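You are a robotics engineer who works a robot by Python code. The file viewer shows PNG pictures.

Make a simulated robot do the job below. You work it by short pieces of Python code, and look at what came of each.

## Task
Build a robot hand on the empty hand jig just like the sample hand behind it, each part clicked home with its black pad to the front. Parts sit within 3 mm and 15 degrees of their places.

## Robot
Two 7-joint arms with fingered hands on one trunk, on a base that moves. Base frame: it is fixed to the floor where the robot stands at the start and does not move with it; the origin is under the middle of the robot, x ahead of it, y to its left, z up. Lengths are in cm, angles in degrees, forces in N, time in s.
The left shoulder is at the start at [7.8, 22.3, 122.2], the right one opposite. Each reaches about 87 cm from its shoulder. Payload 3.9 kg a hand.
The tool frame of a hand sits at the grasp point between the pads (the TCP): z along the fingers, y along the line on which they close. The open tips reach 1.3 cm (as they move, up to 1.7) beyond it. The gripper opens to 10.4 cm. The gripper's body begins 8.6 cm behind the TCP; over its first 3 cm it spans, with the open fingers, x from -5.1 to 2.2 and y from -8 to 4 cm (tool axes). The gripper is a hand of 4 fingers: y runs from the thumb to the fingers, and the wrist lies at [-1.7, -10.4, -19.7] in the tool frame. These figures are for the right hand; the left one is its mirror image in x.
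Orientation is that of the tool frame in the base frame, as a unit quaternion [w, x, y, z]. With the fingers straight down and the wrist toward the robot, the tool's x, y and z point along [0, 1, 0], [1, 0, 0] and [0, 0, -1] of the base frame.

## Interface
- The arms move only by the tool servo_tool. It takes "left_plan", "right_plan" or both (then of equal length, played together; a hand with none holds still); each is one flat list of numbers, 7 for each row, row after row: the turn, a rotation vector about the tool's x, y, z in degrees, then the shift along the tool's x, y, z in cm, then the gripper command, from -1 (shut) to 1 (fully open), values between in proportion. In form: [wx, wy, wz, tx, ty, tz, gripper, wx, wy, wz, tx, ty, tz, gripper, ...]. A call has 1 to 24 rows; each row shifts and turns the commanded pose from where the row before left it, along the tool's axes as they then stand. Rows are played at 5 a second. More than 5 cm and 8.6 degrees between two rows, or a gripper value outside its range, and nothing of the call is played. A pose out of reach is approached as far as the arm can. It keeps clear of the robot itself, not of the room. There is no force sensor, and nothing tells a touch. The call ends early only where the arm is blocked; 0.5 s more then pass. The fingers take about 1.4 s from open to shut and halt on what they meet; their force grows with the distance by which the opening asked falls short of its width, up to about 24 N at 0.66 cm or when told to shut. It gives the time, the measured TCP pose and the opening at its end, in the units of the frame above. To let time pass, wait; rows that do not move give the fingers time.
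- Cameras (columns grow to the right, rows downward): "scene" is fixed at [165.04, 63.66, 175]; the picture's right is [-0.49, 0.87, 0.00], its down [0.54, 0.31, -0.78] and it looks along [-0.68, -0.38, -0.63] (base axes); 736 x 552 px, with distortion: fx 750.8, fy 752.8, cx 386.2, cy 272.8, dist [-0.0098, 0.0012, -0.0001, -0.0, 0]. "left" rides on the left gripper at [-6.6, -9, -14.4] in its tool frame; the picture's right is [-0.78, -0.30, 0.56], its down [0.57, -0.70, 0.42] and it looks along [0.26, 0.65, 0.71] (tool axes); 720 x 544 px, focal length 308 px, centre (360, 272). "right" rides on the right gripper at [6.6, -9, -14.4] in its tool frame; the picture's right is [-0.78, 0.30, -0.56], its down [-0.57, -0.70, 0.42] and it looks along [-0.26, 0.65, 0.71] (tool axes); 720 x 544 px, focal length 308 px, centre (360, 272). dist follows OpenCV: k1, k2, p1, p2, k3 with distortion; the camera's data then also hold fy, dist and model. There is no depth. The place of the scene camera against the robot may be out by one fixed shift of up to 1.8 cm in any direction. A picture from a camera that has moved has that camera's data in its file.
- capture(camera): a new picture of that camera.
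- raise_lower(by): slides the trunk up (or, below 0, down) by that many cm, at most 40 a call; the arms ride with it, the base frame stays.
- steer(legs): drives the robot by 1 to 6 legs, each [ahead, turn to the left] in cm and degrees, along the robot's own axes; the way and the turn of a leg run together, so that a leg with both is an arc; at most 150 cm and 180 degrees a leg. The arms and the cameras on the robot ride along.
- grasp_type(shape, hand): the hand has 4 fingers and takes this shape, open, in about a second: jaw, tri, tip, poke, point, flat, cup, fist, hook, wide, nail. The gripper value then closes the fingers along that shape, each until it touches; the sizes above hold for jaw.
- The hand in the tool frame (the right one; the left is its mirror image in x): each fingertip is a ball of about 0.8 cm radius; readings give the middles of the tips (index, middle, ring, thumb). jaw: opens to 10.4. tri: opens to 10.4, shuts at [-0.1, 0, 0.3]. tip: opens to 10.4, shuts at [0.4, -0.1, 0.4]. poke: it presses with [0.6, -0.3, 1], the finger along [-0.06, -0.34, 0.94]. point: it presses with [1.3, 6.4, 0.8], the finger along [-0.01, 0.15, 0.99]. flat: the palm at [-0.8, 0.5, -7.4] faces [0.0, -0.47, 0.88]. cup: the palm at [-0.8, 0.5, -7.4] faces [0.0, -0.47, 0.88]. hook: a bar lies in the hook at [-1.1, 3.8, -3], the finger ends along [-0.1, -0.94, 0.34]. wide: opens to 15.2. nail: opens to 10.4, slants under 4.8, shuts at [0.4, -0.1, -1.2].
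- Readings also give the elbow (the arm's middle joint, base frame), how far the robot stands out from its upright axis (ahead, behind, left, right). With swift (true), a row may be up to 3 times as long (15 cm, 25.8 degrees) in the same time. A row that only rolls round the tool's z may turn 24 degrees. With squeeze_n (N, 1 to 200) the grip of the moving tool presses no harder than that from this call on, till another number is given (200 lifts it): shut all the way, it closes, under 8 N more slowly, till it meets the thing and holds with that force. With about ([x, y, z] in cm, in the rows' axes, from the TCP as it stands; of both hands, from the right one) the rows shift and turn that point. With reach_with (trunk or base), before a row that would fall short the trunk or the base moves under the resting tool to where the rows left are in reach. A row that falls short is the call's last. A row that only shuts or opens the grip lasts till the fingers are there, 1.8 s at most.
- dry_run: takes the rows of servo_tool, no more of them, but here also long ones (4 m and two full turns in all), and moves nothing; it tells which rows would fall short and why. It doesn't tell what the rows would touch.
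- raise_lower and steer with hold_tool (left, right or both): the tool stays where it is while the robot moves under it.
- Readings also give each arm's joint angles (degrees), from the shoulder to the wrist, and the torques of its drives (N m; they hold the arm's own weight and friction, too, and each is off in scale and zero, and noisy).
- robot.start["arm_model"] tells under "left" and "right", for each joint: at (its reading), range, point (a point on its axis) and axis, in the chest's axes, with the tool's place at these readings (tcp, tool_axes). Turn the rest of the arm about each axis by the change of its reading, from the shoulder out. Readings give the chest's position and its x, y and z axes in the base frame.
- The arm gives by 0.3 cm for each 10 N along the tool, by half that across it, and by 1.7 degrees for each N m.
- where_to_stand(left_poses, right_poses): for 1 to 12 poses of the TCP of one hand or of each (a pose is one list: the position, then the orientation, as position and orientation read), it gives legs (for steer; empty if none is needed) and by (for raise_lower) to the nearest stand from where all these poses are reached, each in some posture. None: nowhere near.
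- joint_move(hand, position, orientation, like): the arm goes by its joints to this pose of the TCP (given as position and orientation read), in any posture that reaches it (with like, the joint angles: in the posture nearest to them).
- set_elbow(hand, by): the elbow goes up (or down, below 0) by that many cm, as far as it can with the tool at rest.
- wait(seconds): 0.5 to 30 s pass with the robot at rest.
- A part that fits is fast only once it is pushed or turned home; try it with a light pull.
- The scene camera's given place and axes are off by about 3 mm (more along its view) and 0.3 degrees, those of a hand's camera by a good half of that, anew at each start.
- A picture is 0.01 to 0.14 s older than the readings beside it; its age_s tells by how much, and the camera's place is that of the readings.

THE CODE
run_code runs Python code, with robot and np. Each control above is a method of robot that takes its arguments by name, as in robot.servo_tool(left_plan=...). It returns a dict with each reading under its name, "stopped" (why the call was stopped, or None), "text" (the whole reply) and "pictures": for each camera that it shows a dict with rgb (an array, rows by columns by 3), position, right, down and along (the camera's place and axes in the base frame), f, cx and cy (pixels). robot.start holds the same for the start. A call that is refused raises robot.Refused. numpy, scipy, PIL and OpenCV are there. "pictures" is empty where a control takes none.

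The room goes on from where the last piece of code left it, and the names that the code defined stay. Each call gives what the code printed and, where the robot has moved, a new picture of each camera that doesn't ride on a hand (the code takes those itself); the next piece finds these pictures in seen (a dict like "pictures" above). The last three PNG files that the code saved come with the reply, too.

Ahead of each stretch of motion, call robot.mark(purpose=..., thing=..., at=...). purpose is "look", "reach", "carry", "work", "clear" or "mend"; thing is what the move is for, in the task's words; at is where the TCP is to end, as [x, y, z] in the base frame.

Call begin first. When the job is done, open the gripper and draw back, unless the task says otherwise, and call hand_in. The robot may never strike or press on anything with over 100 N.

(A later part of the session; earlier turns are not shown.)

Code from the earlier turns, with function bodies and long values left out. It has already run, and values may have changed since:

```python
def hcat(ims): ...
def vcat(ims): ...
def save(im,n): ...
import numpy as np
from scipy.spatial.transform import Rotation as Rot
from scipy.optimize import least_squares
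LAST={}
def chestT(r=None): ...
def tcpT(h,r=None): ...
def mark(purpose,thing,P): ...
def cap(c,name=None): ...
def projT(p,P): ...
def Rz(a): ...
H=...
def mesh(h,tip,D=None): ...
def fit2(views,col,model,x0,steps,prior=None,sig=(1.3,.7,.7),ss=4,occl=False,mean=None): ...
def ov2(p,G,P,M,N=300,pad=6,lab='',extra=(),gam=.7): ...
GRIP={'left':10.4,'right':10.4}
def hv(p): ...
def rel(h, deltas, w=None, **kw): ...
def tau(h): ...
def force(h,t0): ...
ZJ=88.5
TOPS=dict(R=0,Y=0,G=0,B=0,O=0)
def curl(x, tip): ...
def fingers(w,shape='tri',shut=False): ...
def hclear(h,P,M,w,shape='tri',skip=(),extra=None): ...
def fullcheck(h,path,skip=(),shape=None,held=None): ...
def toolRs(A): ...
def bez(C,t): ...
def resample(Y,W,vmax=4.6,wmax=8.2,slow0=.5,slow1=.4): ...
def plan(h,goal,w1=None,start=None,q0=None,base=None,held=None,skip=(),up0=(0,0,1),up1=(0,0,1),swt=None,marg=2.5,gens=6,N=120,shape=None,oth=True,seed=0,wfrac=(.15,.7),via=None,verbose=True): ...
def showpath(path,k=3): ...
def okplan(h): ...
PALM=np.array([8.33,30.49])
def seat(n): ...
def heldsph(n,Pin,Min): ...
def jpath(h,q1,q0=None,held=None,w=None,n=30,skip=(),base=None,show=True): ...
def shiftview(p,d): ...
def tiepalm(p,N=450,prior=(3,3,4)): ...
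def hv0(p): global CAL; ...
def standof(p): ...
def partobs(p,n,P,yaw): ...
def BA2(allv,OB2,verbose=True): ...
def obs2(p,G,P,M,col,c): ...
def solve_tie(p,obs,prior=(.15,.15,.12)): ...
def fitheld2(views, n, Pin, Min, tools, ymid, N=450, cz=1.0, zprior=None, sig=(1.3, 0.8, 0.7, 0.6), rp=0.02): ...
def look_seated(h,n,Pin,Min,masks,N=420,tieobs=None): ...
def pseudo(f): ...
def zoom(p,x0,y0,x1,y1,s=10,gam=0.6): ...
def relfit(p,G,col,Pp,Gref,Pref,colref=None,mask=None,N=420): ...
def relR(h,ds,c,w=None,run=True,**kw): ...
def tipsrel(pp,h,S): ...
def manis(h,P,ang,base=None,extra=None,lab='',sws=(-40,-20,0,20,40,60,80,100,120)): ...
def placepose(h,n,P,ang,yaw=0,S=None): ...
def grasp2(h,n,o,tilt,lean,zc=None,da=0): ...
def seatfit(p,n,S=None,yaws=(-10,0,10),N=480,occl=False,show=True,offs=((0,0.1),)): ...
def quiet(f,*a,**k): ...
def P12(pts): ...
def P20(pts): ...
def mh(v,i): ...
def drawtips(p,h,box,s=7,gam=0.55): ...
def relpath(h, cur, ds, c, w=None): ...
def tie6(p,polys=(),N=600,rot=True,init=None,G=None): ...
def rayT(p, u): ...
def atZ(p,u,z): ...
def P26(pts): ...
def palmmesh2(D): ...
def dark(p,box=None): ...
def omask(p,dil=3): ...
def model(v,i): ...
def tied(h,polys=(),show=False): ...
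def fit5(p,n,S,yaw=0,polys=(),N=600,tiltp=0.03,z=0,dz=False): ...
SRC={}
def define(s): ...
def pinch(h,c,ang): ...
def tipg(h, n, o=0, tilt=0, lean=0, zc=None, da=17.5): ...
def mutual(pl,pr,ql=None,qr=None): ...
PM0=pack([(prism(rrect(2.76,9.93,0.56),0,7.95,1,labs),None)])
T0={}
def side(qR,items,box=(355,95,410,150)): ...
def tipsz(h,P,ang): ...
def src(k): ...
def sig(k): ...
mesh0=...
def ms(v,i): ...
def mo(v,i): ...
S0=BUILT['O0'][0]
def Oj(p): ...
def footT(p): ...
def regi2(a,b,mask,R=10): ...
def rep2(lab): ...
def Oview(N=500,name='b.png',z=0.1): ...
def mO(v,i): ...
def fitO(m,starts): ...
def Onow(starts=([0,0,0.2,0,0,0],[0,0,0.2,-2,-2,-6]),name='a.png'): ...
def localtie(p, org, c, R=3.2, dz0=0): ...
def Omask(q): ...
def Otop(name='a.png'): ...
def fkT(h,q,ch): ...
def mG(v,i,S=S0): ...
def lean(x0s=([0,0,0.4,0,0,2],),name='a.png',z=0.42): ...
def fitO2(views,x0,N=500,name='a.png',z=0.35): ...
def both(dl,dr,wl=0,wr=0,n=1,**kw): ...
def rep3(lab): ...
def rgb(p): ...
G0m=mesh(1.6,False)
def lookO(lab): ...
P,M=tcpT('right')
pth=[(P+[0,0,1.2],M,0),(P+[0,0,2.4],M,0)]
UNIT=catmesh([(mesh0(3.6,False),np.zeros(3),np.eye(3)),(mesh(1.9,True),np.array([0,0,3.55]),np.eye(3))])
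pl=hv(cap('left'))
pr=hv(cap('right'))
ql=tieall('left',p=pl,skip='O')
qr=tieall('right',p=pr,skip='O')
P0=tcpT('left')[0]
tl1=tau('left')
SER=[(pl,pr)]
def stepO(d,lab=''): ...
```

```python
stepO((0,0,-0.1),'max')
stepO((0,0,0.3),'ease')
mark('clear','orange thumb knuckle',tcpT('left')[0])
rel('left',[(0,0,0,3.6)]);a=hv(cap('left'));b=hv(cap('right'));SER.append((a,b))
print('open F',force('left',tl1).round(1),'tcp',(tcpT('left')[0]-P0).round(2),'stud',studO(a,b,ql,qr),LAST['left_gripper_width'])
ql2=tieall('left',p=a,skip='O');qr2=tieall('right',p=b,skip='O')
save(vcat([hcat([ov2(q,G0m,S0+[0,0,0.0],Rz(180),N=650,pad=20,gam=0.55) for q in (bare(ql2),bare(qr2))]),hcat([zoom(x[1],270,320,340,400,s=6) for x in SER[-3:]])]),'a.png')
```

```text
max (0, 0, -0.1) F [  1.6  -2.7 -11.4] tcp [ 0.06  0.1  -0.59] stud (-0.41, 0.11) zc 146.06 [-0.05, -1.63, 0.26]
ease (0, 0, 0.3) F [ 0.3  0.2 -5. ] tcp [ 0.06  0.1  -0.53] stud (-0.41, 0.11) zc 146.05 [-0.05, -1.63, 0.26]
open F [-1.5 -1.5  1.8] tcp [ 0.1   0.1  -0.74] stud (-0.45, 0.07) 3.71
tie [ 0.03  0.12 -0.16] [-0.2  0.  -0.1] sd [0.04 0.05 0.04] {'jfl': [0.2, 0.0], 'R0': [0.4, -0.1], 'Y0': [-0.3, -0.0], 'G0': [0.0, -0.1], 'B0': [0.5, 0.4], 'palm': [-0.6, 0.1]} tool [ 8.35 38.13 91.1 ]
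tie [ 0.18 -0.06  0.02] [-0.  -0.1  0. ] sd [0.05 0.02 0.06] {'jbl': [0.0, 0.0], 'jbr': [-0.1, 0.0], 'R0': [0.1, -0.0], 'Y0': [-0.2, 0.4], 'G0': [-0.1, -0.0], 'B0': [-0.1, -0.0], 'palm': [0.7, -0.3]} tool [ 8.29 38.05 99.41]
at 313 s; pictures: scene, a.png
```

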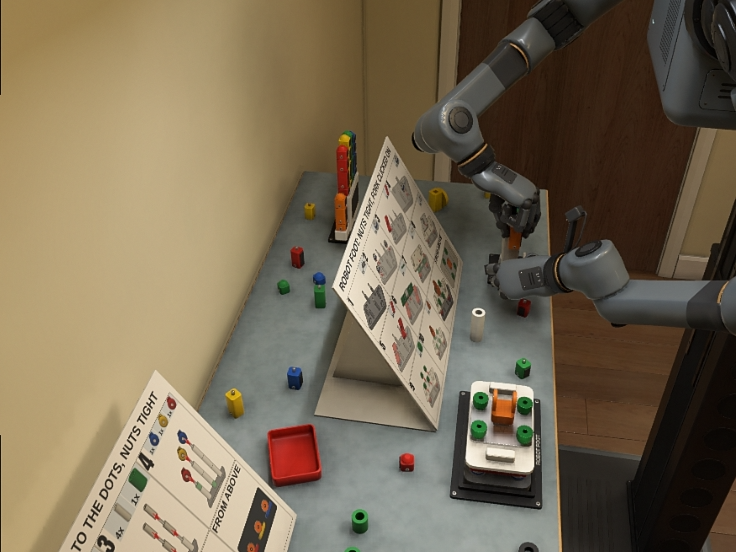

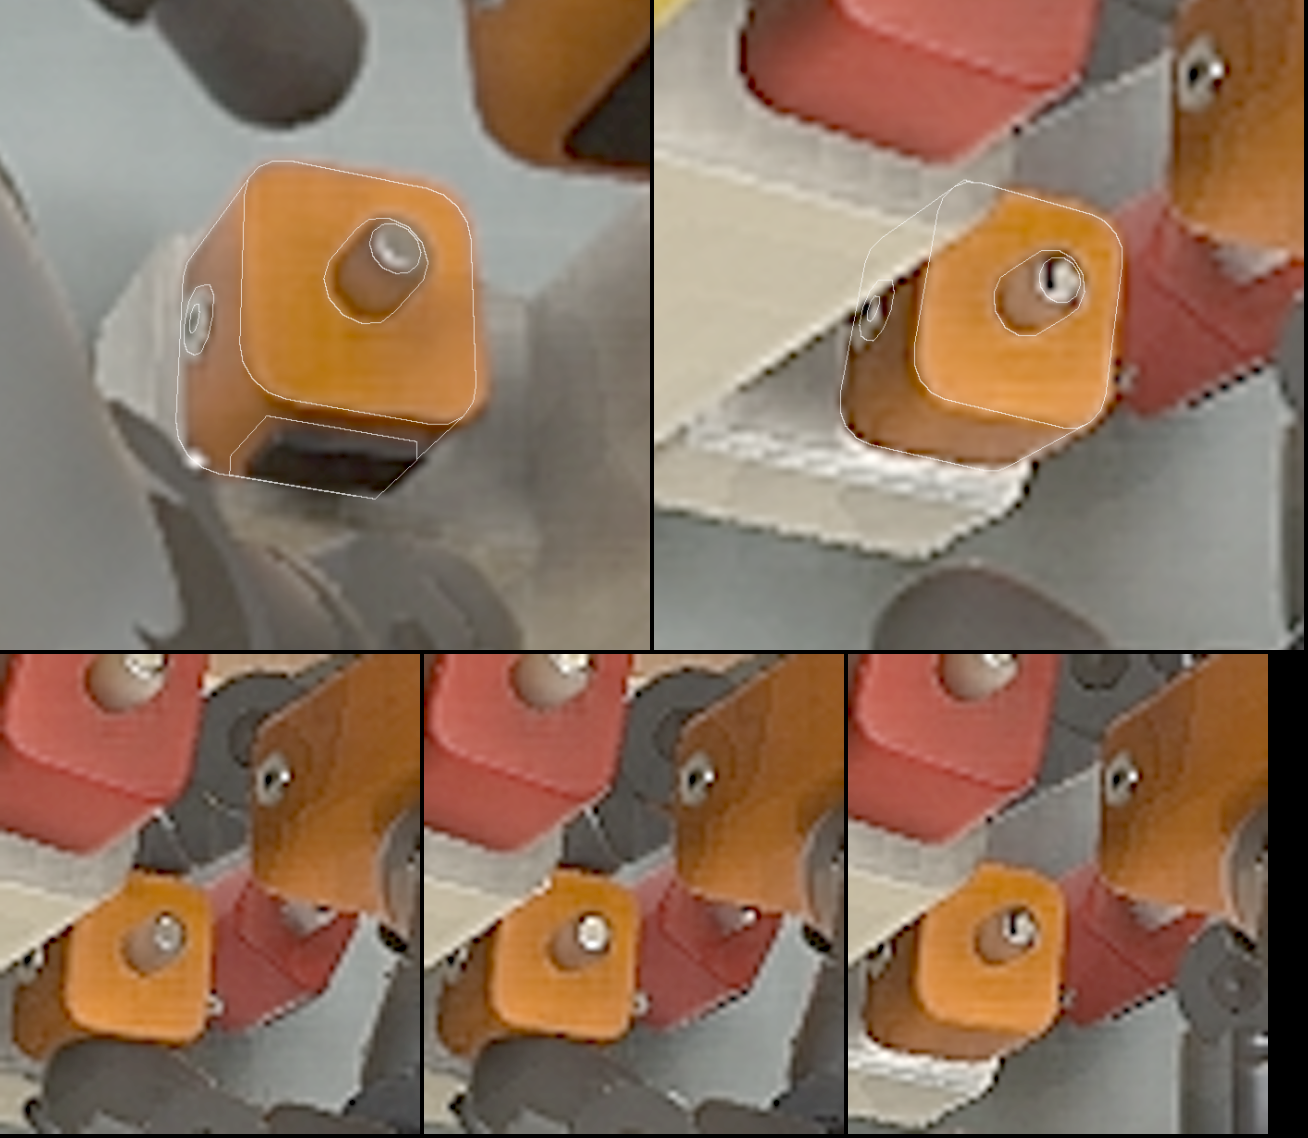

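```python
P,M=qr2['tool']
# first guess of the unit in the right hand
Pin=M.T@(np.array([8.3,37.65,S0[2]+1.6+4.2])-P);Min=M.T@Rz(182)
HELD['right']=('O1',Pin,Min)
def viewsO0(ql_,qr_):
    vl=handocc('left',ql_);vl=addocc(vl,[(UNIT,P+M@HELD['right'][1],M@HELD['right'][2])],4)
    vr=handocc('right',qr_,HELD['right']);vr=addocc(vr,[(catmesh([(PM0,np.zeros(3),Rz(180))]),np.r_[PALM,ZJ],np.eye(3))],1)
    return vl,vr
vl,vr=viewsO0(ql2,qr2)
vl=bare(vl);vl=addocc(vl,[(UNIT,P+M@Pin,M@Min)],4)
def mm(v,i): return (G0m,S0+v[:3],Rot.from_rotvec([v[3],v[4],0],degrees=True).as_matrix()@Rz(180+v[5]))
v,cst=fit2([vl,vr],'O',mm,[0,0,0,0,0,3],[0.04]*3+[1.]*3,prior=(6,6,1,0.5,0.5,0.005),sig=(2,1.3,0.8,0.7),ss=5,mean=np.zeros(6))
print(v.round(2),cst)
save(vcat([hcat([ov2(p,*mm(v,0),N=500,pad=10,gam=0.6) for p in (vl,vr)]),hcat([ov2(bare(p),UNIT,P+M@Pin,M@Min,N=500,pad=10,gam=0.6) for p in (vl,vr)])]),'a.png')
```

```text
[ 0.02 -0.04  0.02 -0.38 -0.51  4.09] 111.10037994384766
at 313 s; pictures: a.png
```

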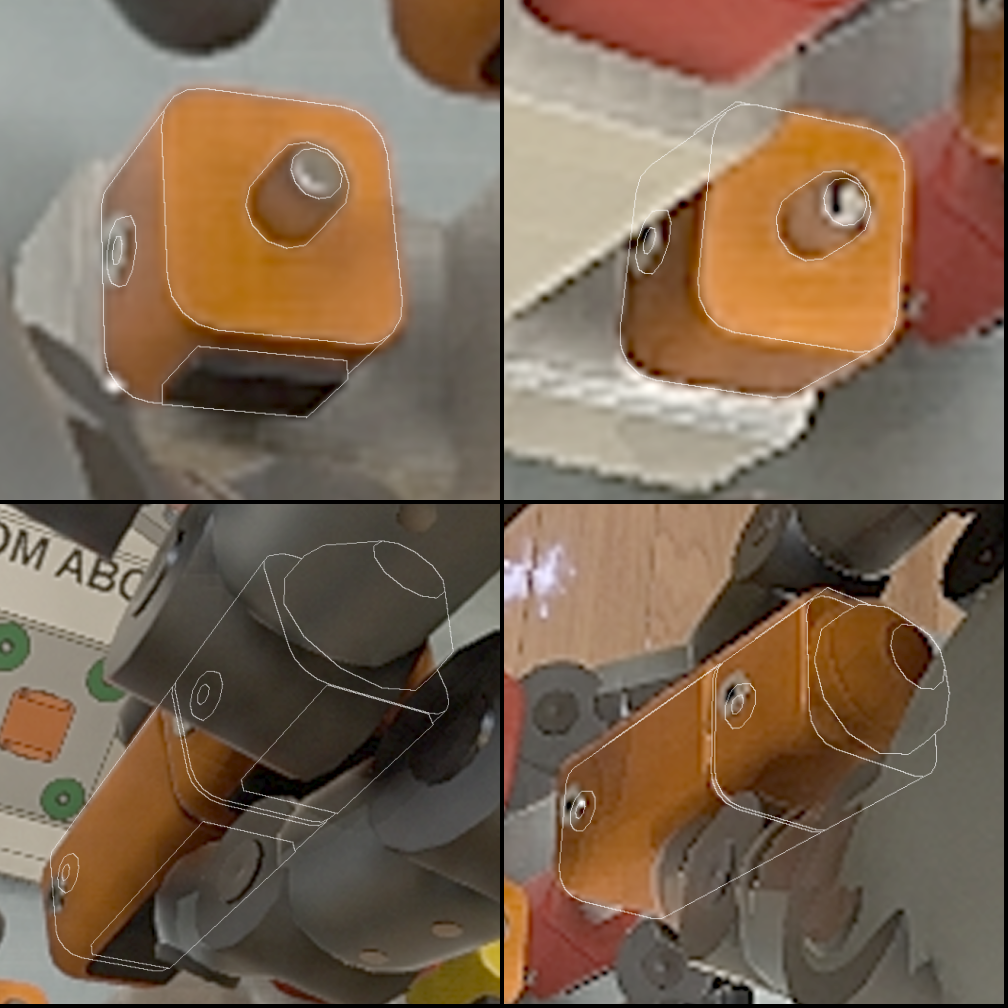

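```python
mark('work','orange thumb knuckle',tcpT('left')[0]+[0,0,0.8])
rel('left',[(0,-0.05,0.4,3.0)])
rel('left',[(0,0,0,0)],squeeze_n=2)
print(LAST['left_gripper_width'],LAST['left_fingertips'],LAST['t'])
a=hv(cap('left'));b=hv(cap('right'));SER.append((a,b));print('pinched',studO(a,b,ql,qr),(tcpT('left')[0]-P0).round(2))
save(hcat([zoom(a,320,280,410,380,s=6),zoom(b,260,310,350,410,s=6)]),'a.png')
```

```text
2.23 [[-0.82, 1.88, 0.45], [1.01, -0.27, -4.68], [2.99, -0.73, -5.53], [0.0, -2.01, 0.31]] 314.3
pinched (-0.5, 0.07) [ 0.13  0.   -0.46]
at 314 s; pictures: scene, a.png
```

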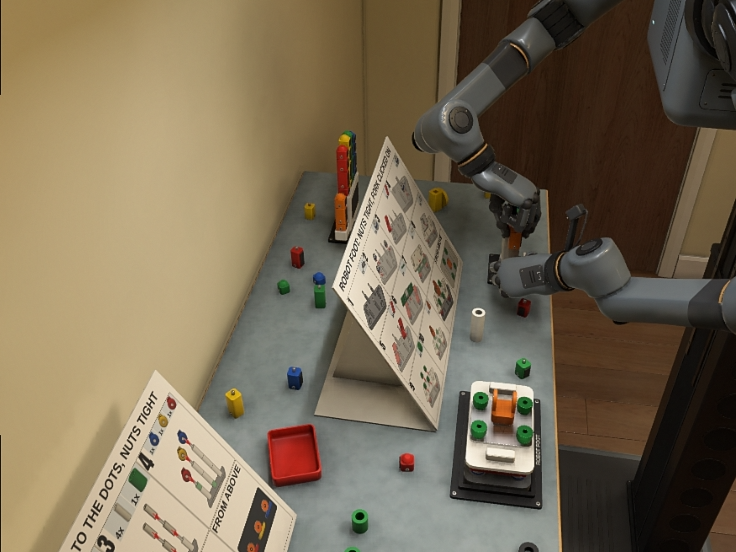

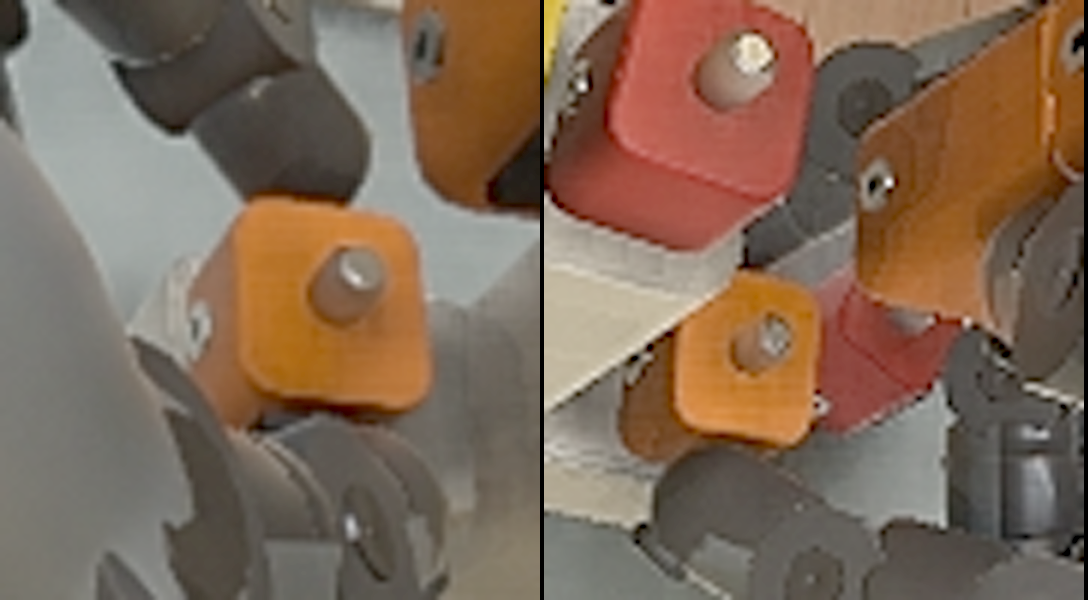

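```python
rel('left',[(0,0,0,0),(0,0,0,0),(0,0,0,0)])
print(LAST['left_gripper_width'],LAST['left_fingertips'],LAST['t'])
a=hv(cap('left'));b=hv(cap('right'));SER.append((a,b));print('pinched',studO(a,b,ql,qr),(tcpT('left')[0]-P0).round(2));tl2=tau('left')
rel('left',[(0,0,0.25),(0,0,0.5)])
a2=hv(cap('left'));b2=hv(cap('right'));SER.append((a2,b2));print('lifted',studO(a2,b2,ql,qr),(tcpT('left')[0]-P0).round(2),force('left',tl2).round(1),LAST['left_gripper_width'],LAST['left_fingertips'])
save(vcat([hcat([zoom(x,320,280,410,380,s=6),zoom(y,260,310,350,410,s=6)]) for x,y in SER[-2:]]),'a.png')
```

```text
1.96 [[-0.87, 1.44, 0.39], [1.1, -0.34, -4.95], [2.99, -0.71, -5.77], [0.0, -2.01, 0.31]] 315.2
pinched (-0.44, 0.06) [ 0.13 -0.01 -0.46]
lifted (-0.46, 0.03) [0.11 0.02 0.19] [-0.4 -0.6  0.8] 1.89 [[-0.84, 1.49, 0.35], [1.1, -0.34, -4.95], [2.99, -0.71, -5.77], [0.03, -1.75, 0.22]]
at 316 s; pictures: scene, a.png
```

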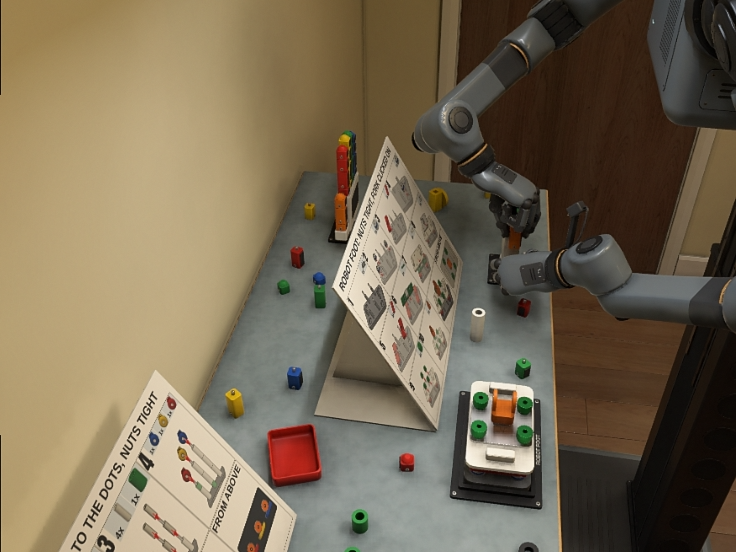

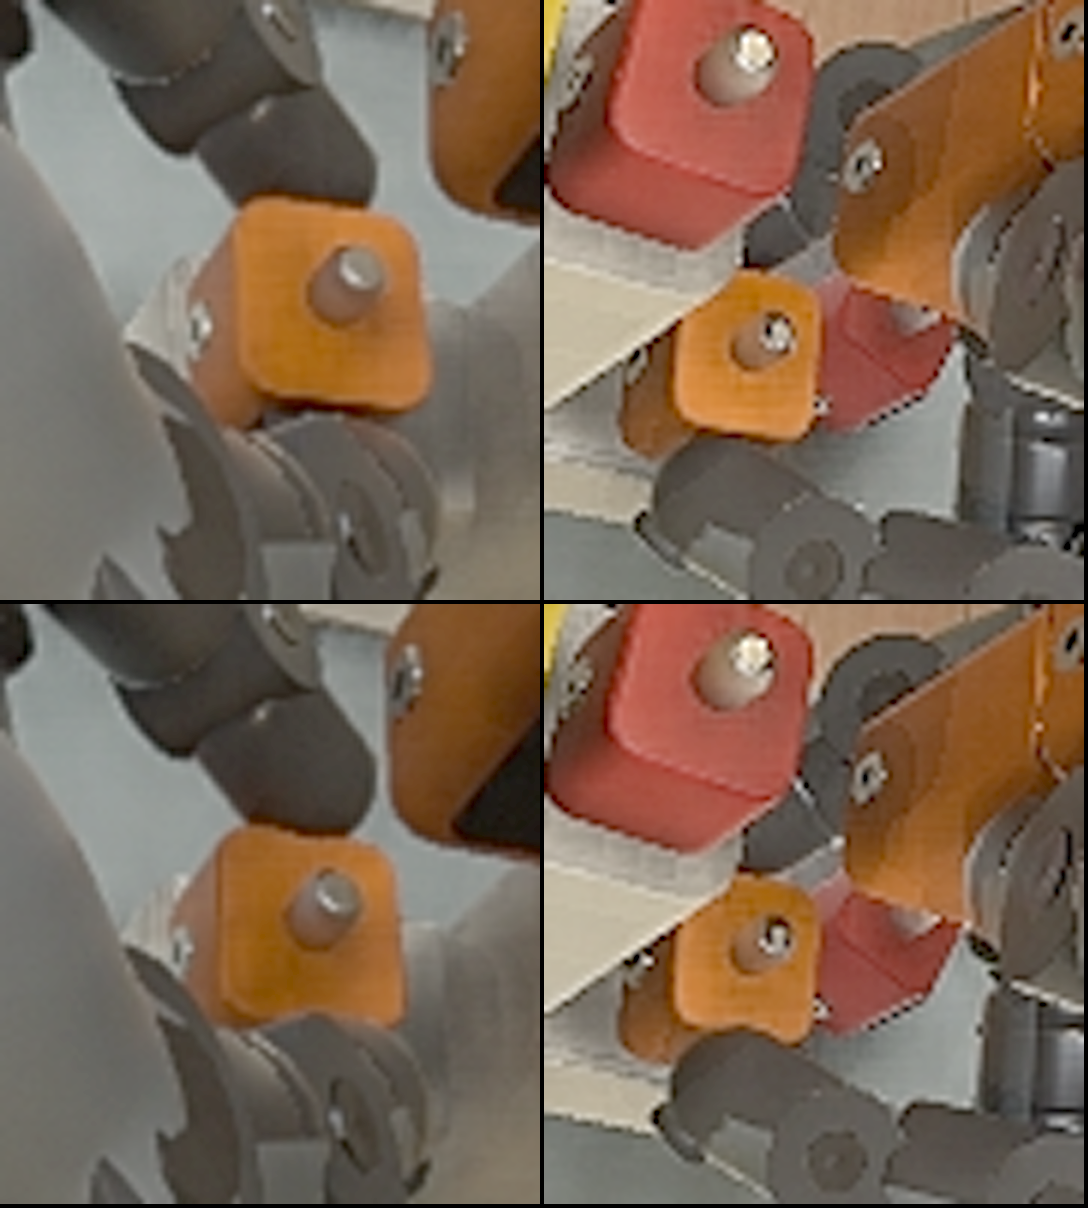

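```python
print('right',LAST['right_gripper_width'],LAST['right_fingertips'],GRIP)
mark('clear','orange thumb knuckle',tcpT('left')[0])
rel('left',[(0,0,-0.2,4.2)])
print('right',LAST['right_gripper_width'],LAST['right_fingertips'])
mark('carry','orange thumb segment',np.r_[S0[:2],96.])
rel('right',[(0,0,-0.7,0),(0,0,-1.4,0),(0,0,-1.8,0),(0,0,-1.8,0),(0,0,-1.8,0)],squeeze_n=200)
print('right',LAST['right_gripper_width'],LAST['right_fingertips'])
BUILT['O0']=(S0,4.0)
cur=measure('right',second='left',skip='O',pri=(2,2,2,0.03,0.03,0.01))
```

```text
right 1.54 [[0.77, 1.41, 0.4], [-1.11, -0.19, -5.72], [-3.02, -0.49, -6.38], [0.08, -1.6, 0.32]] {'left': 0, 'right': 0}
right 1.54 [[0.77, 1.41, 0.4], [-1.11, -0.19, -5.72], [-3.02, -0.49, -6.38], [0.08, -1.6, 0.32]]
right 1.47 [[0.77, 1.41, 0.4], [-1.11, -0.19, -5.72], [-3.02, -0.49, -6.38], [-0.11, -1.58, 0.39]]
tie [0.17 0.03 0.01] [-0.  -0.1  0.1] sd [0.04 0.01 0.05] {'jbl': [0.1, -0.1], 'jbr': [-0.1, 0.1], 'R0': [0.0, 0.1], 'Y0': [-0.2, 0.4], 'G0': [-0.2, -0.2], 'B0': [0.0, -0.1], 'palm': [1.0, -0.1]} tool [ 8.27 37.91 97.48]
tie [-0.01  0.12 -0.1 ] [-0. -0. -0.] sd [0.12 0.2  0.14] {'G0': [-0.3, -0.2], 'B0': [0.2, 0.2]} tool [ 8.23 38.13 91.85]
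held O1 d [-0.05  0.18  0.16] [-2.4 -0.1  0.1] costs [(192, 0), (193, 1), (196, -1)] | bottom rel seat [-0.33  0.01  2.14] rot [0.7 2.3 2.1]
 in hand: shift [-0.05  0.29  0.17] turn [-0.8 -2.3 -0. ] tips in part [[1.45, -0.02, 2.78], [-1.67, 0.06, 2.6]]
at 318 s; pictures: scene, a.png
```

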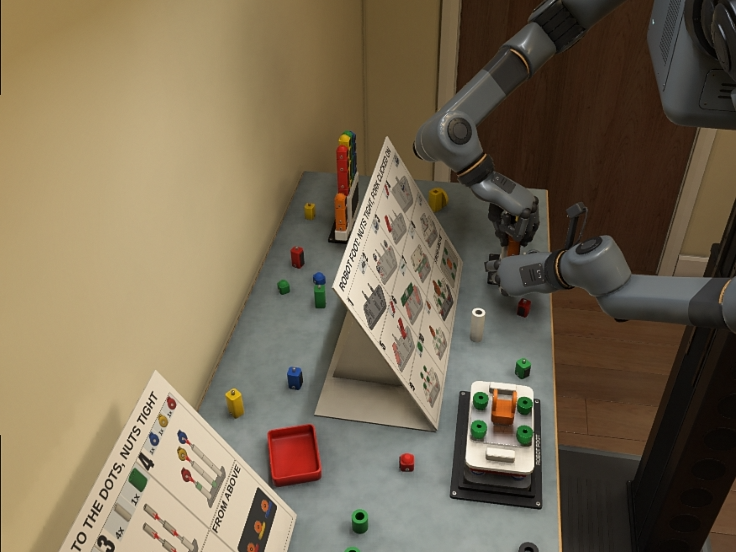

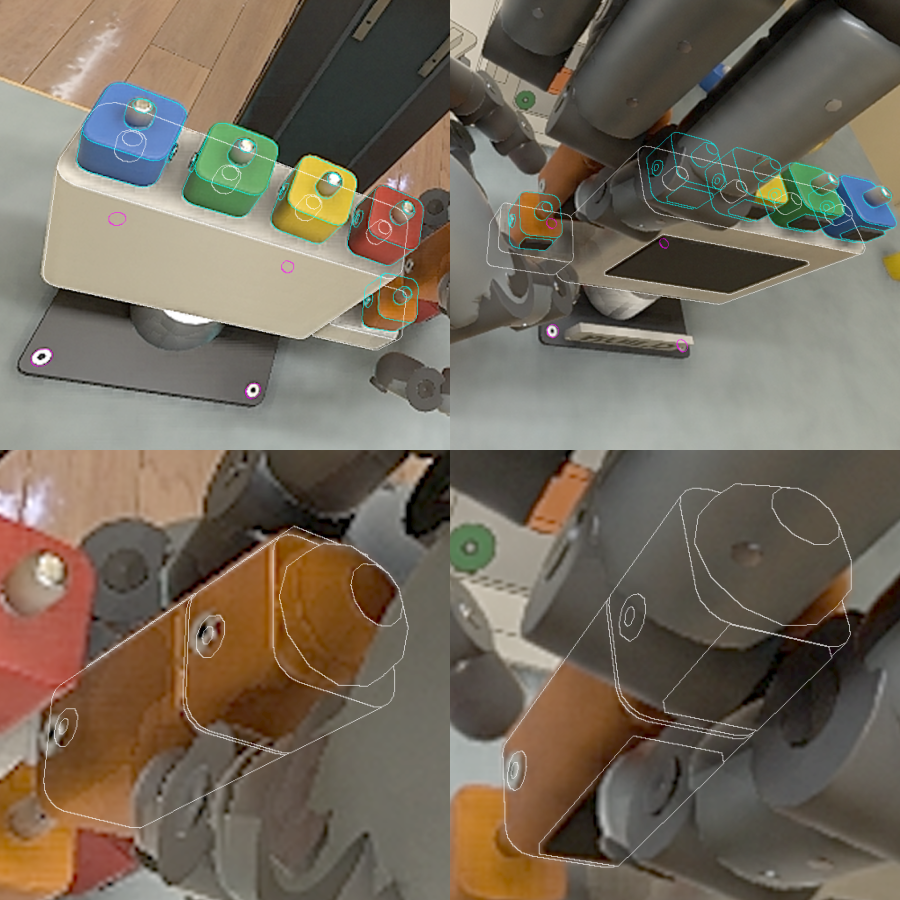

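```python
over('right',cur,z=1.15,yaw=2)
cur=measure('right',second='left',skip='O',pri=(2,2,2,0.03,0.03,0.01),name='b.png')
pl=hv(cap('left'));pr=hv(cap('right'))
ql3=tieall('left',p=pl,skip='O',show=False);qr3=tieall('right',p=pr,held=HELD['right'],skip='O',show=False)
n,Pin,Min=HELD['right'];P,M=cur
save(hcat([ov2(bare(q),G0m,S0+[0.02,-0.04,0.02],Rz(184),N=700,pad=22,gam=0.55,extra=[(UNIT,P+M@Pin,M@Min)]) for q in (ql3,qr3)]),'a.png')
```

```text
tie [0.2  0.15 0.01] [-0.1 -0.1  0. ] sd [0.04 0.01 0.05] {'jbl': [-0.0, -0.1], 'jbr': [-0.1, 0.1], 'R0': [0.1, 0.1], 'Y0': [-0.2, 0.3], 'G0': [-0.2, -0.2], 'B0': [-0.0, -0.1], 'palm': [1.0, -0.2]} tool [ 8.64 37.97 96.52]
tie [-0.01  0.13 -0.09] [-0. -0. -0.] sd [0.12 0.19 0.14] {'G0': [-0.1, -0.0], 'B0': [0.2, 0.2]} tool [ 8.22 38.13 91.85]
held O1 d [-0.08  0.25  0.21] [-2.7 -2.1  3. ] costs [(150, 3), (158, -1), (194, 5)] | bottom rel seat [-0.16  0.29  0.99] rot [ 2.3  2.1 -1.1]
 in hand: shift [-0.17  0.38  0.21] turn [-2.7 -2.1 -3.1] tips in part [[1.22, 0.2, 2.93], [-1.9, 0.12, 2.86]]
Traceback (most recent call last):
  File "code319", line 6, in <module>
    save(hcat([ov2(bare(q),G0m,S0+[0.02,-0.04,0.02],Rz(184),N=700,pad=22,gam=0.55,extra=[(UNIT,P+M@Pin,M@Min)]) for q in (ql3,qr3)]),'a.png')
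               ~~~^^^^^^^^^^^^^^^^^^^^^^^^^^^^^^^^^^^^^^^^^^^^^^^^^^^^^^^^^^^^^^^^^^^^^^^^^^^^^^^^^^^^^^^^^^^^^
ValueError: not enough values to unpack (expected 4, got 3)
at 319 s; pictures: scene, b.png
```

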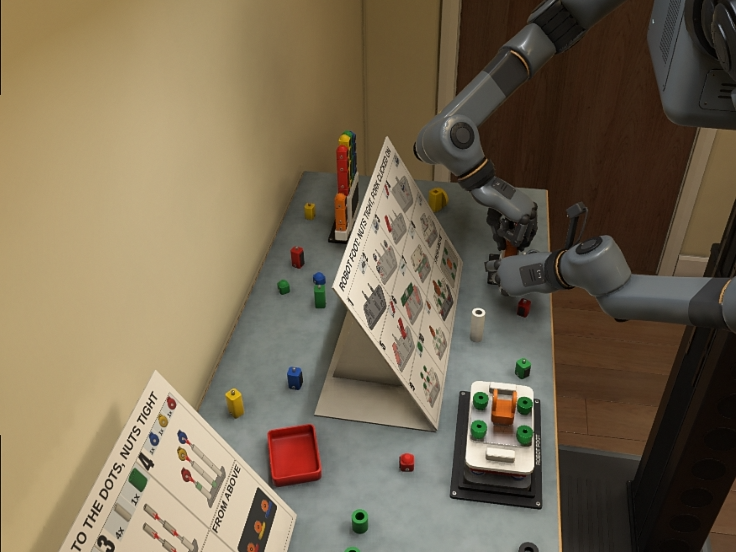

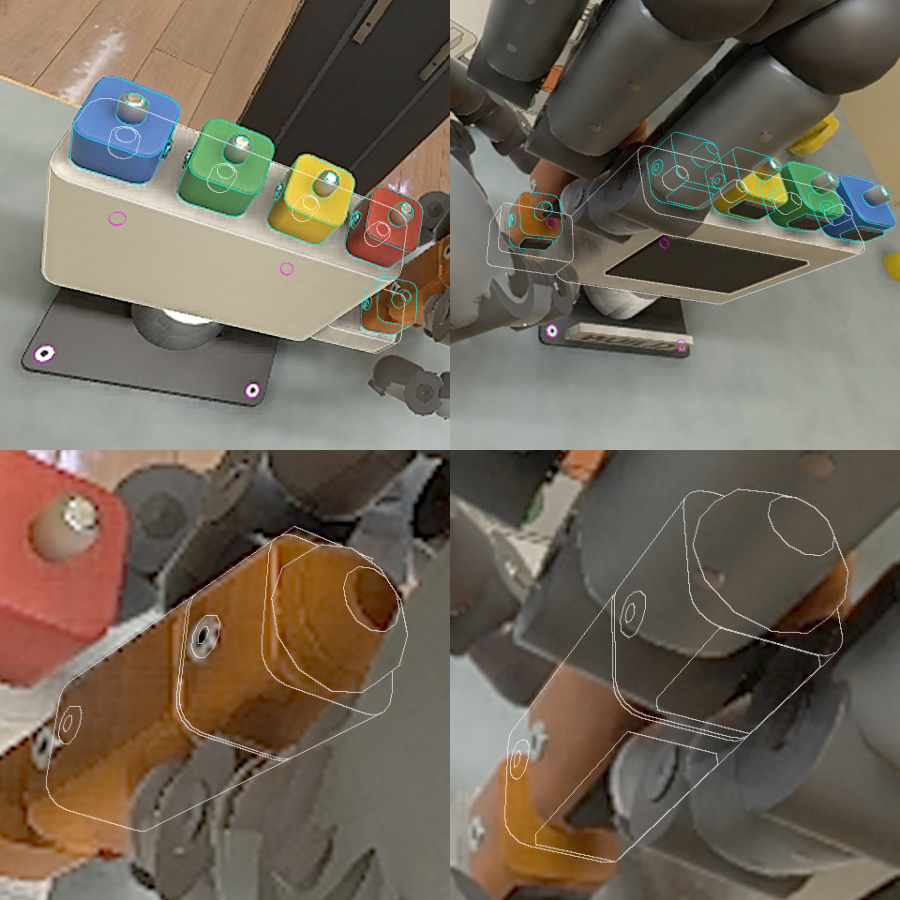

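```python
print(SRC['screws'][:10])
import inspect
G=mesh0(3.6,False)
labs={}
for si,lab,a_,b_,nn,c in G['I']: labs.setdefault(lab,[]).append((np.round(nn,2).tolist(),np.round(c,2).tolist()))
print({k:(len(v),v[:3]) for k,v in labs.items()})
define('''
def blob(p,u,col,R=5):
    # centre of the grey (not part-coloured) blob nearest to pixel u
    x,y=int(round(u[0])),int(round(u[1]));W=p['rgb'][y-R-3:y+R+4,x-R-3:x+R+4].astype(np.float32)
    s=4;W=cv2.resize(W,None,fx=s,fy=s,interpolation=cv2.INTER_CUBIC);sat=(W.max(2)-W.min(2))/(W.max(2)+8)
    yy,xx=np.mgrid[:W.shape[0],:W.shape[1]];c=np.array([(u[0]-(x-R-3)+0.5)*s-0.5,(u[1]-(y-R-3)+0.5)*s-0.5])
    return W,sat
''')
def showr(q,X,s=14,R=14):
    u=projT(q,X).ravel();x,y=int(round(u[0])),int(round(u[1]));return zoom(bare(q),x-R,y-R,x+R,y+R,s=s),(x-R,y-R)
S1=seat('O1');ts=[]
for q,sy in ((ql3,1),(qr3,-1)):
    t,o=showr(q,S1+[0,sy*0.95,0.6],s=16,R=20);ts.append(t);print(o)
save(hcat(ts),'a.png')
```

```text
def catme
{2: (4, [([0.02, 0.0, -0.02], [0.92, 0.62, 0.03]), ([0.01, 0.01, -0.02], [0.87, 0.73, 0.03]), ([0.96, 0.19, 0.0], [0.95, 0.62, 1.8])]), 3: (4, [([0.01, 0.01, -0.02], [0.78, 0.82, 0.03]), ([0.0, 0.02, -0.02], [0.66, 0.87, 0.03]), ([0.54, 0.81, 0.0], [0.8, 0.85, 1.8])]), 4: (2, [([0.0, 0.14, -0.14], [0.0, 0.88, 0.03]), ([0.0, 8.35, 0.0], [0.0, 0.92, 1.8])]), 5: (4, [([-0.0, 0.02, -0.02], [-0.66, 0.87, 0.03]), ([-0.01, 0.01, -0.02], [-0.78, 0.82, 0.03]), ([-0.19, 0.96, 0.0], [-0.67, 0.9, 1.8])]), 6: (4, [([-0.01, 0.01, -0.02], [-0.87, 0.73, 0.03]), ([-0.02, 0.0, -0.02], [-0.92, 0.62, 0.03]), ([-0.81, 0.54, 0.0], [-0.89, 0.75, 1.8])]), 7: (2, [([-0.13, 0.0, -0.13], [-0.93, 0.0, 0.03]), ([-7.73, 0.0, 0.0], [-0.96, 0.0, 1.8])]), 8: (4, [([-0.02, -0.0, -0.02], [-0.92, -0.62, 0.03]), ([-0.01, -0.01, -0.02], [-0.87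, -0.73, 0.03]), ([-0.96, -0.19, 0.0], [-0.95, -0.62, 1.8])]), 9: (4, [([-0.01, -0.01, -0.02], [-0.78, -0.82, 0.03]), ([-0.0, -0.02, -0.02], [-0.66, -0.87, 0.03]), ([-0.54, -0.81, 0.0], [-0.8, -0.85, 1.8])]), 10: (2, [([0.0, -0.14, -0.14], [-0.0, -0.88, 0.03]), ([0.0, -8.35, 0.0], [-0.0, -0.92, 1.8])]), 11: (4, [([0.0, -0.02, -0.02], [0.66, -0.87, 0.03]), ([0.01, -0.01, -0.02], [0.78, -0.82, 0.03]), ([0.19, -0.96, 0.0], [0.67, -0.9, 1.8])]), 12: (4, [([0.01, -0.01, -0.02], [0.87, -0.73, 0.03]), ([0.02, -0.0, -0.02], [0.92, -0.62, 0.03]), ([0.81, -0.54, 0.0], [0.89, -0.75, 1.8])]), 13: (2, [([0.13, 0.0, -0.13], [0.93, -0.0, 0.03]), ([7.73, 0.0, 0.0], [0.96, -0.0, 1.8])]), 1: (21, [([0.02, 0.0, 0.02], [0.92, 0.62, 3.57]), ([0.01, 0.01, 0.02], [0.87, 0.73, 3.57]), ([0.01, 0.01, 0.02], [0.78, 0.82, 3.57])]), 14: (7, [([0.0, -0.78, 0.0], [1.03, -0.58, 1.8]), ([6.5, 0.0, 0.0], [1.1, 0.0, 1.8]), ([0.0, 0.78, 0.0], [1.03, 0.58, 1.8])]), 15: (22, [([0.02, 0.01, -0.01], [0.24, 0.94, 0.52]), ([0.01, 0.01, -0.02], [0.15, 0.94, 0.4]), ([0.0, 0.01, -0.02], [0.0, 0.95, 0.35])]), 16: (24, [([0.16, 0.04, 0.0], [0.28, 0.07, 3.86]), ([0.11, 0.11, 0.0], [0.2, 0.2, 3.86]), ([0.04, 0.16, 0.0], [0.08, 0.28, 3.86])]), 17: (1, [([0.0, 0.0, 0.23], [-0.0, 0.0, 4.24])])}
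(340, 304)
(289, 322)
at 319 s; pictures: a.png
```

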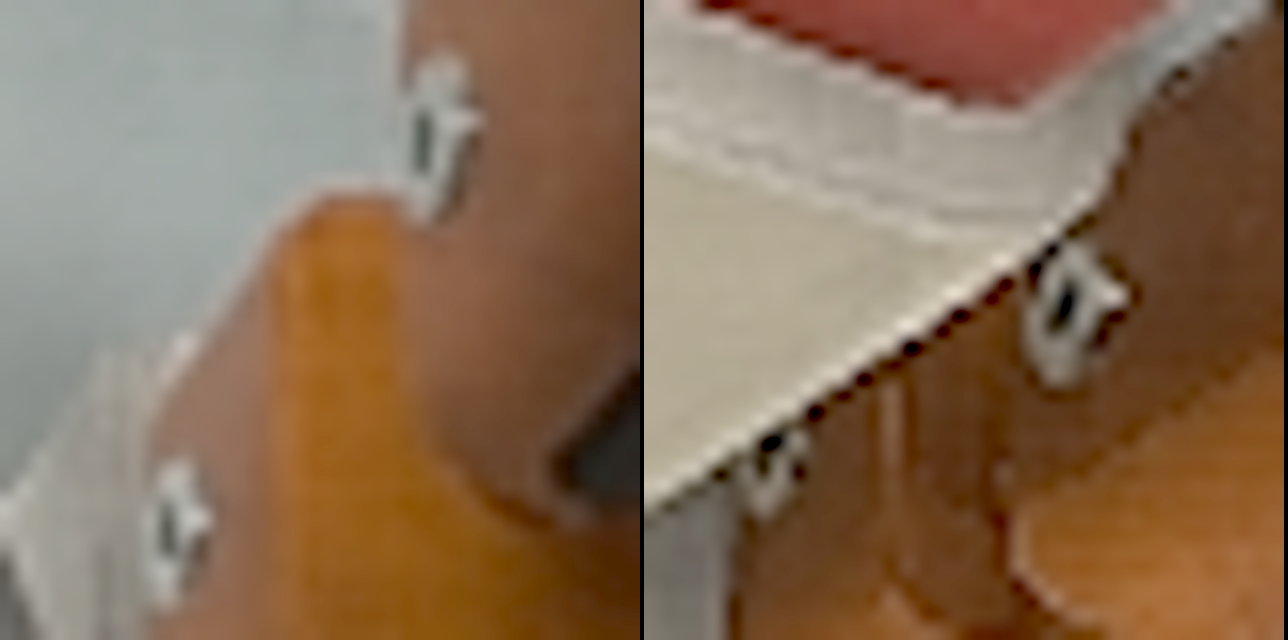

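```python
def rv(S,yaw,sy,tilt=(0,0)): return S+Rot.from_rotvec([tilt[0],tilt[1],0],degrees=True).as_matrix()@Rz(yaw)@np.array([0,sy*0.99,0.6])
SO=S0+[0.02,-0.04,0.02]
obs=[(ql3,1,np.array([366.06,312.25]),np.array([350.0,336.5])),(qr3,-1,np.array([314.8,340.4]),np.array([296.4,349.75]))]
for q,sy,u1,u0 in obs: print('bias',(u0-projT(q,rv(SO,4,sy)).ravel()).round(2))
def f(x,useb=1):
    r=[]
    for q,sy,u1,u0 in obs:
        b=(u0-projT(q,rv(SO,4,sy)).ravel())*useb
        r+=list((projT(q,rv(SO+[0,0,1.6]+x[:3],x[3],sy)).ravel()+b-u1)/0.3)
    return np.r_[r,(x[3]-2)/3]
for ub in (1,0):
    s=least_squares(f,[0,0,1,2],args=(ub,));print(s.x.round(2),s.fun.round(1),np.sqrt(np.diag(np.linalg.inv(s.jac.T@s.jac))).round(2))
```

```text
bias [-1.39 -0.02]
bias [-0.54 -0.17]
[ 0.22 -0.02  1.06  3.69] [-0.1 -0.1 -0.1 -0.1  0.6] [0.01 0.01 0.03 1.  ]
[0.22 0.01 0.94 0.44] [ 0.1  0.1  0.1  0.1 -0.5] [0.01 0.01 0.03 1.07]
at 319 s; pictures: none, as the robot has not moved
```

```python
define('''
def findriv(p,u,R=3.5):
    x,y=int(round(u[0])),int(round(u[1]));K=12;s=6
    W=p['rgb'][y-K:y+K+1,x-K:x+K+1].astype(np.float32)
    if W.shape[:2]!=(2*K+1,2*K+1): return None,0
    mn=cv2.GaussianBlur(W.min(2),(0,0),1.7);mx=cv2.GaussianBlur(W.max(2),(0,0),0.55);S=cv2.resize(mn-mx,None,fx=s,fy=s,interpolation=cv2.INTER_CUBIC)
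    yy,xx=np.mgrid[:S.shape[0],:S.shape[1]];X=(xx+0.5)/s-0.5+x-K;Y=(yy+0.5)/s-0.5+y-K
    m=np.hypot(X-u[0],Y-u[1])<R;i=np.unravel_index(np.argmax(np.where(m,S,-999)),S.shape);pk=S[i]
    w=np.maximum(S-(pk-22),0)*(np.hypot(X-X[i],Y-Y[i])<2.5)
    return np.array([(w*X).sum(),(w*Y).sum()])/w.sum(),float(pk)
def rivX(S,M,sy,z=0.6): return S+M@np.array([0,sy*0.99,z])
def rivtile(p,us,pred=(),R=22,s=14):
    c=np.mean(us,0);R=int(max(R,np.abs(np.array(us)-c).max()+9));s=max(4,int(620/(2*R)));x0,y0=int(c[0])-R,int(c[1])-R
    t=np.ascontiguousarray(np.array(zoom(bare(p),x0,y0,x0+2*R,y0+2*R,s=s)))
    for u in us: cv2.drawMarker(t,(int((u[0]-x0+0.5)*s),int((u[1]-y0+0.5)*s)),(255,0,255),cv2.MARKER_CROSS,14,1)
    for u in pred: cv2.circle(t,(int((u[0]-x0+0.5)*s),int((u[1]-y0+0.5)*s)),5,(0,255,255),1)
    return t
''')
print(type(zoom(pl,0,0,10,10)))
def alignO(x0,name='a.png',R=3.5):
    pl=hv(cap('left'));pr=hv(cap('right'))
    ql_=tieall('left',p=pl,skip='O',show=False);qr_=tieall('right',p=pr,held=HELD.get('right'),skip='O',show=False);obs=[];ts=[]
    for q,sy in ((ql_,1),(qr_,-1)):
        e0=projT(q,rv(SO,4,sy)).ravel();u0,k0=findriv(q,e0+([-1.2,0] if sy>0 else [-0.5,0]),2.2);b=u0-e0
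        e1=projT(q,rv(SO+[0,0,1.6]+np.array(x0),3,sy)).ravel()+b;u1,k1=findriv(q,e1,R);obs.append((q,sy,u1,b));print(' bias',b.round(1),round(k0),'rivet',(u1-e1).round(1),round(k1));ts.append(rivtile(q,[u0,u1],[e0,e1]))
    f=lambda x:np.r_[np.concatenate([(projT(q,rv(SO+[0,0,1.6]+x[:3],x[3],sy)).ravel()+b-u1)/0.3 for q,sy,u1,b in obs]),(x[3]-2)/3]
    s=least_squares(f,[*x0,2]);print('foot',s.x.round(2),s.fun.round(1));save(hcat(ts),name);return s.x,(ql_,qr_)
mark('carry','orange thumb segment',tcpT('right')[0]-[0.2,0,1.0])
rel('right',[(-0.14,0,-0.12),(-0.2,0.0,-0.25)]);lag('right')
x,Q=alignO([0.02,0,0.8])
```

```text
<class 'numpy.ndarray'>
 off aim right [-0.04  0.05 -0.03]; bias [-1.1  0.4] 15 rivet [1.4 2.6] 1
 bias [-0.7  0.2] 22 rivet [-3.7  2.5] 9
foot [ 0.08 -0.14  0.59  7.08] [-0.2 -0.3 -0.3 -0.3  1.7]
at 320 s; pictures: scene, a.png
```

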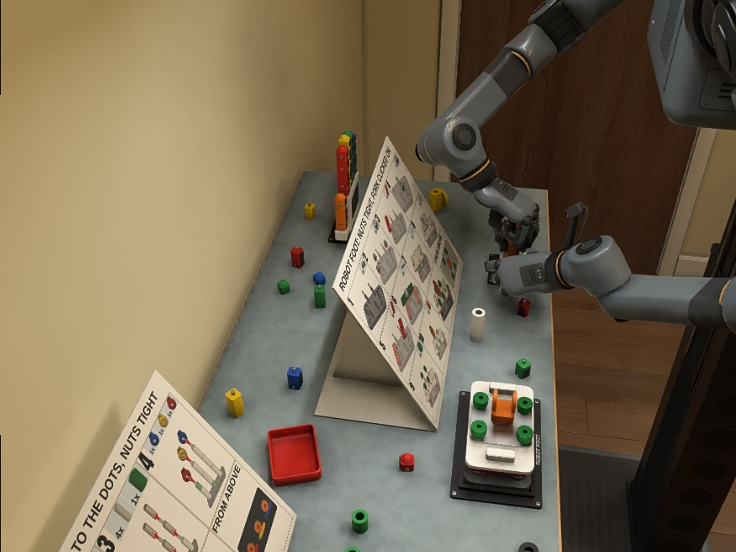

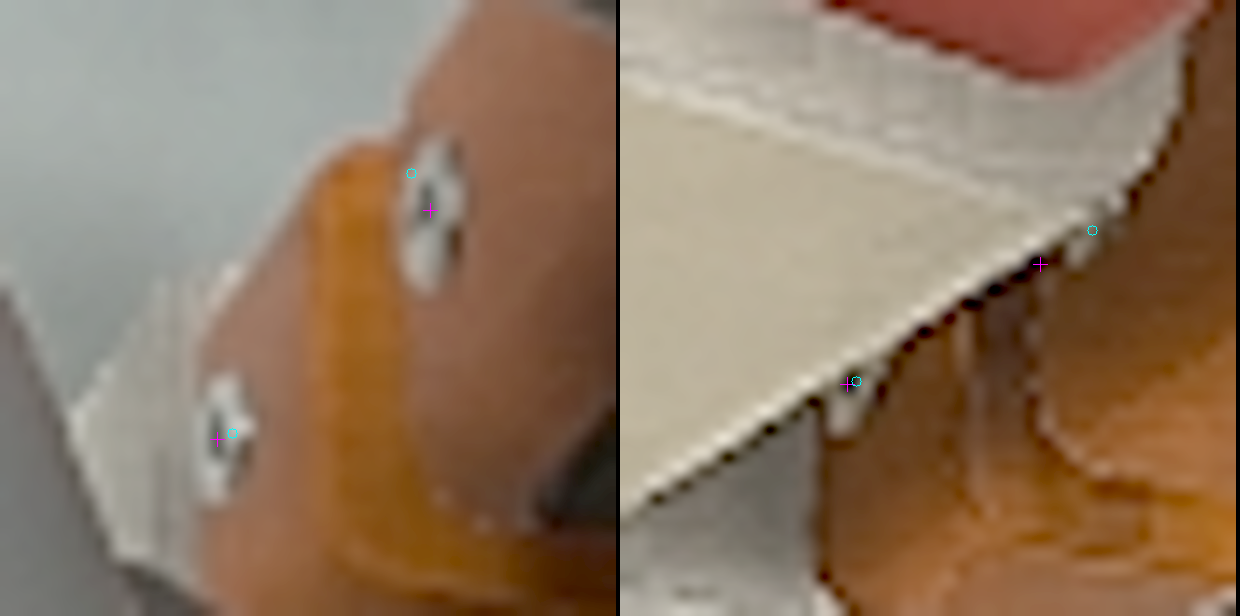

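```python
n,Pin,Min=HELD['right']
u3=projT(qr3,rv(SO+[0.22,0,1.6+1.06+3.55],3,-1)).ravel()
ua,_=findriv(qr3,u3,4);ub,_=findriv(Q[1],ua,4);print(u3,ua,ub)
def solveO(Q,ul,ur,bl,br):
    obs=[(Q[0],1,ul,bl),(Q[1],-1,ur,br)]
    f=lambda x:np.r_[np.concatenate([(projT(q,rv(SO+[0,0,1.6]+x[:3],x[3],sy)).ravel()+b-u1)/0.3 for q,sy,u1,b in obs]),(x[3]-3)/3]
    s=least_squares(f,[0,0,0.8,2]);print('foot',s.x.round(2),s.fun.round(1));return s.x
ul,_=findriv(Q[0],projT(Q[0],rv(SO+[-0.1,0,2.4],3,1)).ravel());print(ul)
x=solveO(Q,ul,np.array([314.8,340.4])+ub-ua,np.array([-1.2,0.2]),np.array([-0.55,-0.1]))
print(qr3['tool'][0].round(2),Q[1]['tool'][0].round(2))
```

```text
[347.3 320.2] [348.51 317.69] [348.49 317.71]
[365.24 320.51]
foot [-0.12 -0.07  0.82  4.17] [-0.1 -0.1 -0.1 -0.1  0.4]
[ 8.65 37.97 96.52] [ 8.3  37.93 96.25]
at 320 s; pictures: none, as the robot has not moved
```

```python
T0['right']=tau('right');Pr0=tcpT('right')[0];al=bare(hv(cap('left')))
def lookO1(lab):
    a=bare(hv(cap('left')));u0,_=findriv(a,[350.0,336.6],2);
    ref=np.mean([regi(al,a,patch(Q[0],x,0.6)) for x in (BUILT['G0'][0]+[0,0,2.2],BUILT['B0'][0]+[0,0,2.2])],0)
    d0=regi(al,a,patch(Q[0],rv(SO,4,1)+[0,0.1,0],0.45))
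    u=projT(Q[0],rv(SO,4,1)).ravel();dz=(projT(Q[0],rv(SO,4,1)+[0,0,0.1]).ravel()-u)*10
    e1=projT(Q[0],rv(SO+[0,0,1.6],3,1)).ravel()+[-1.2,0.2]+d0;g=(tcpT('right')[0]-Pr0)[2]+0.82
    dz1=(projT(Q[0],rv(SO+[0,0,1.7],3,1)).ravel()-projT(Q[0],rv(SO+[0,0,1.6],3,1)).ravel())*10
    u1,_=findriv(a,e1+dz1*max(0,g),3);d=u1-e1;f=lambda d,dz:(round(float(d@dz/(dz@dz)),2),round(float(d@[dz[1],-dz[0]]/(dz@dz)),2))
    print(lab,'F',force('right',T0['right']).round(1),'tcp',(tcpT('right')[0]-Pr0).round(2),'O0',f(d0-ref,dz),'O1 over O0',f(d,dz1),LAST['right_fingertips'][3]);SER.append(a);return a
SER=[al];lookO1('start')
rel('right',[(0.08,0.05,-0.12),(0.08,0.05,-0.35),(0.08,0.05,-0.55)]);lookO1('in')
save(hcat([zoom(x,335,295,405,365,s=9) for x in SER[1:]]),'a.png')
```

```text
start F [0. 0. 0.] tcp [0. 0. 0.] O0 (-0.0, -0.0) O1 over O0 (0.71, -0.27) [-0.11, -1.58, 0.39]
in F [ 0.1 -0.9 -0.2] tcp [ 0.21  0.21 -0.52] O0 (0.02, -0.01) O1 over O0 (0.28, -0.08) [0.03, -1.56, 0.28]
at 321 s; pictures: scene, a.png
```

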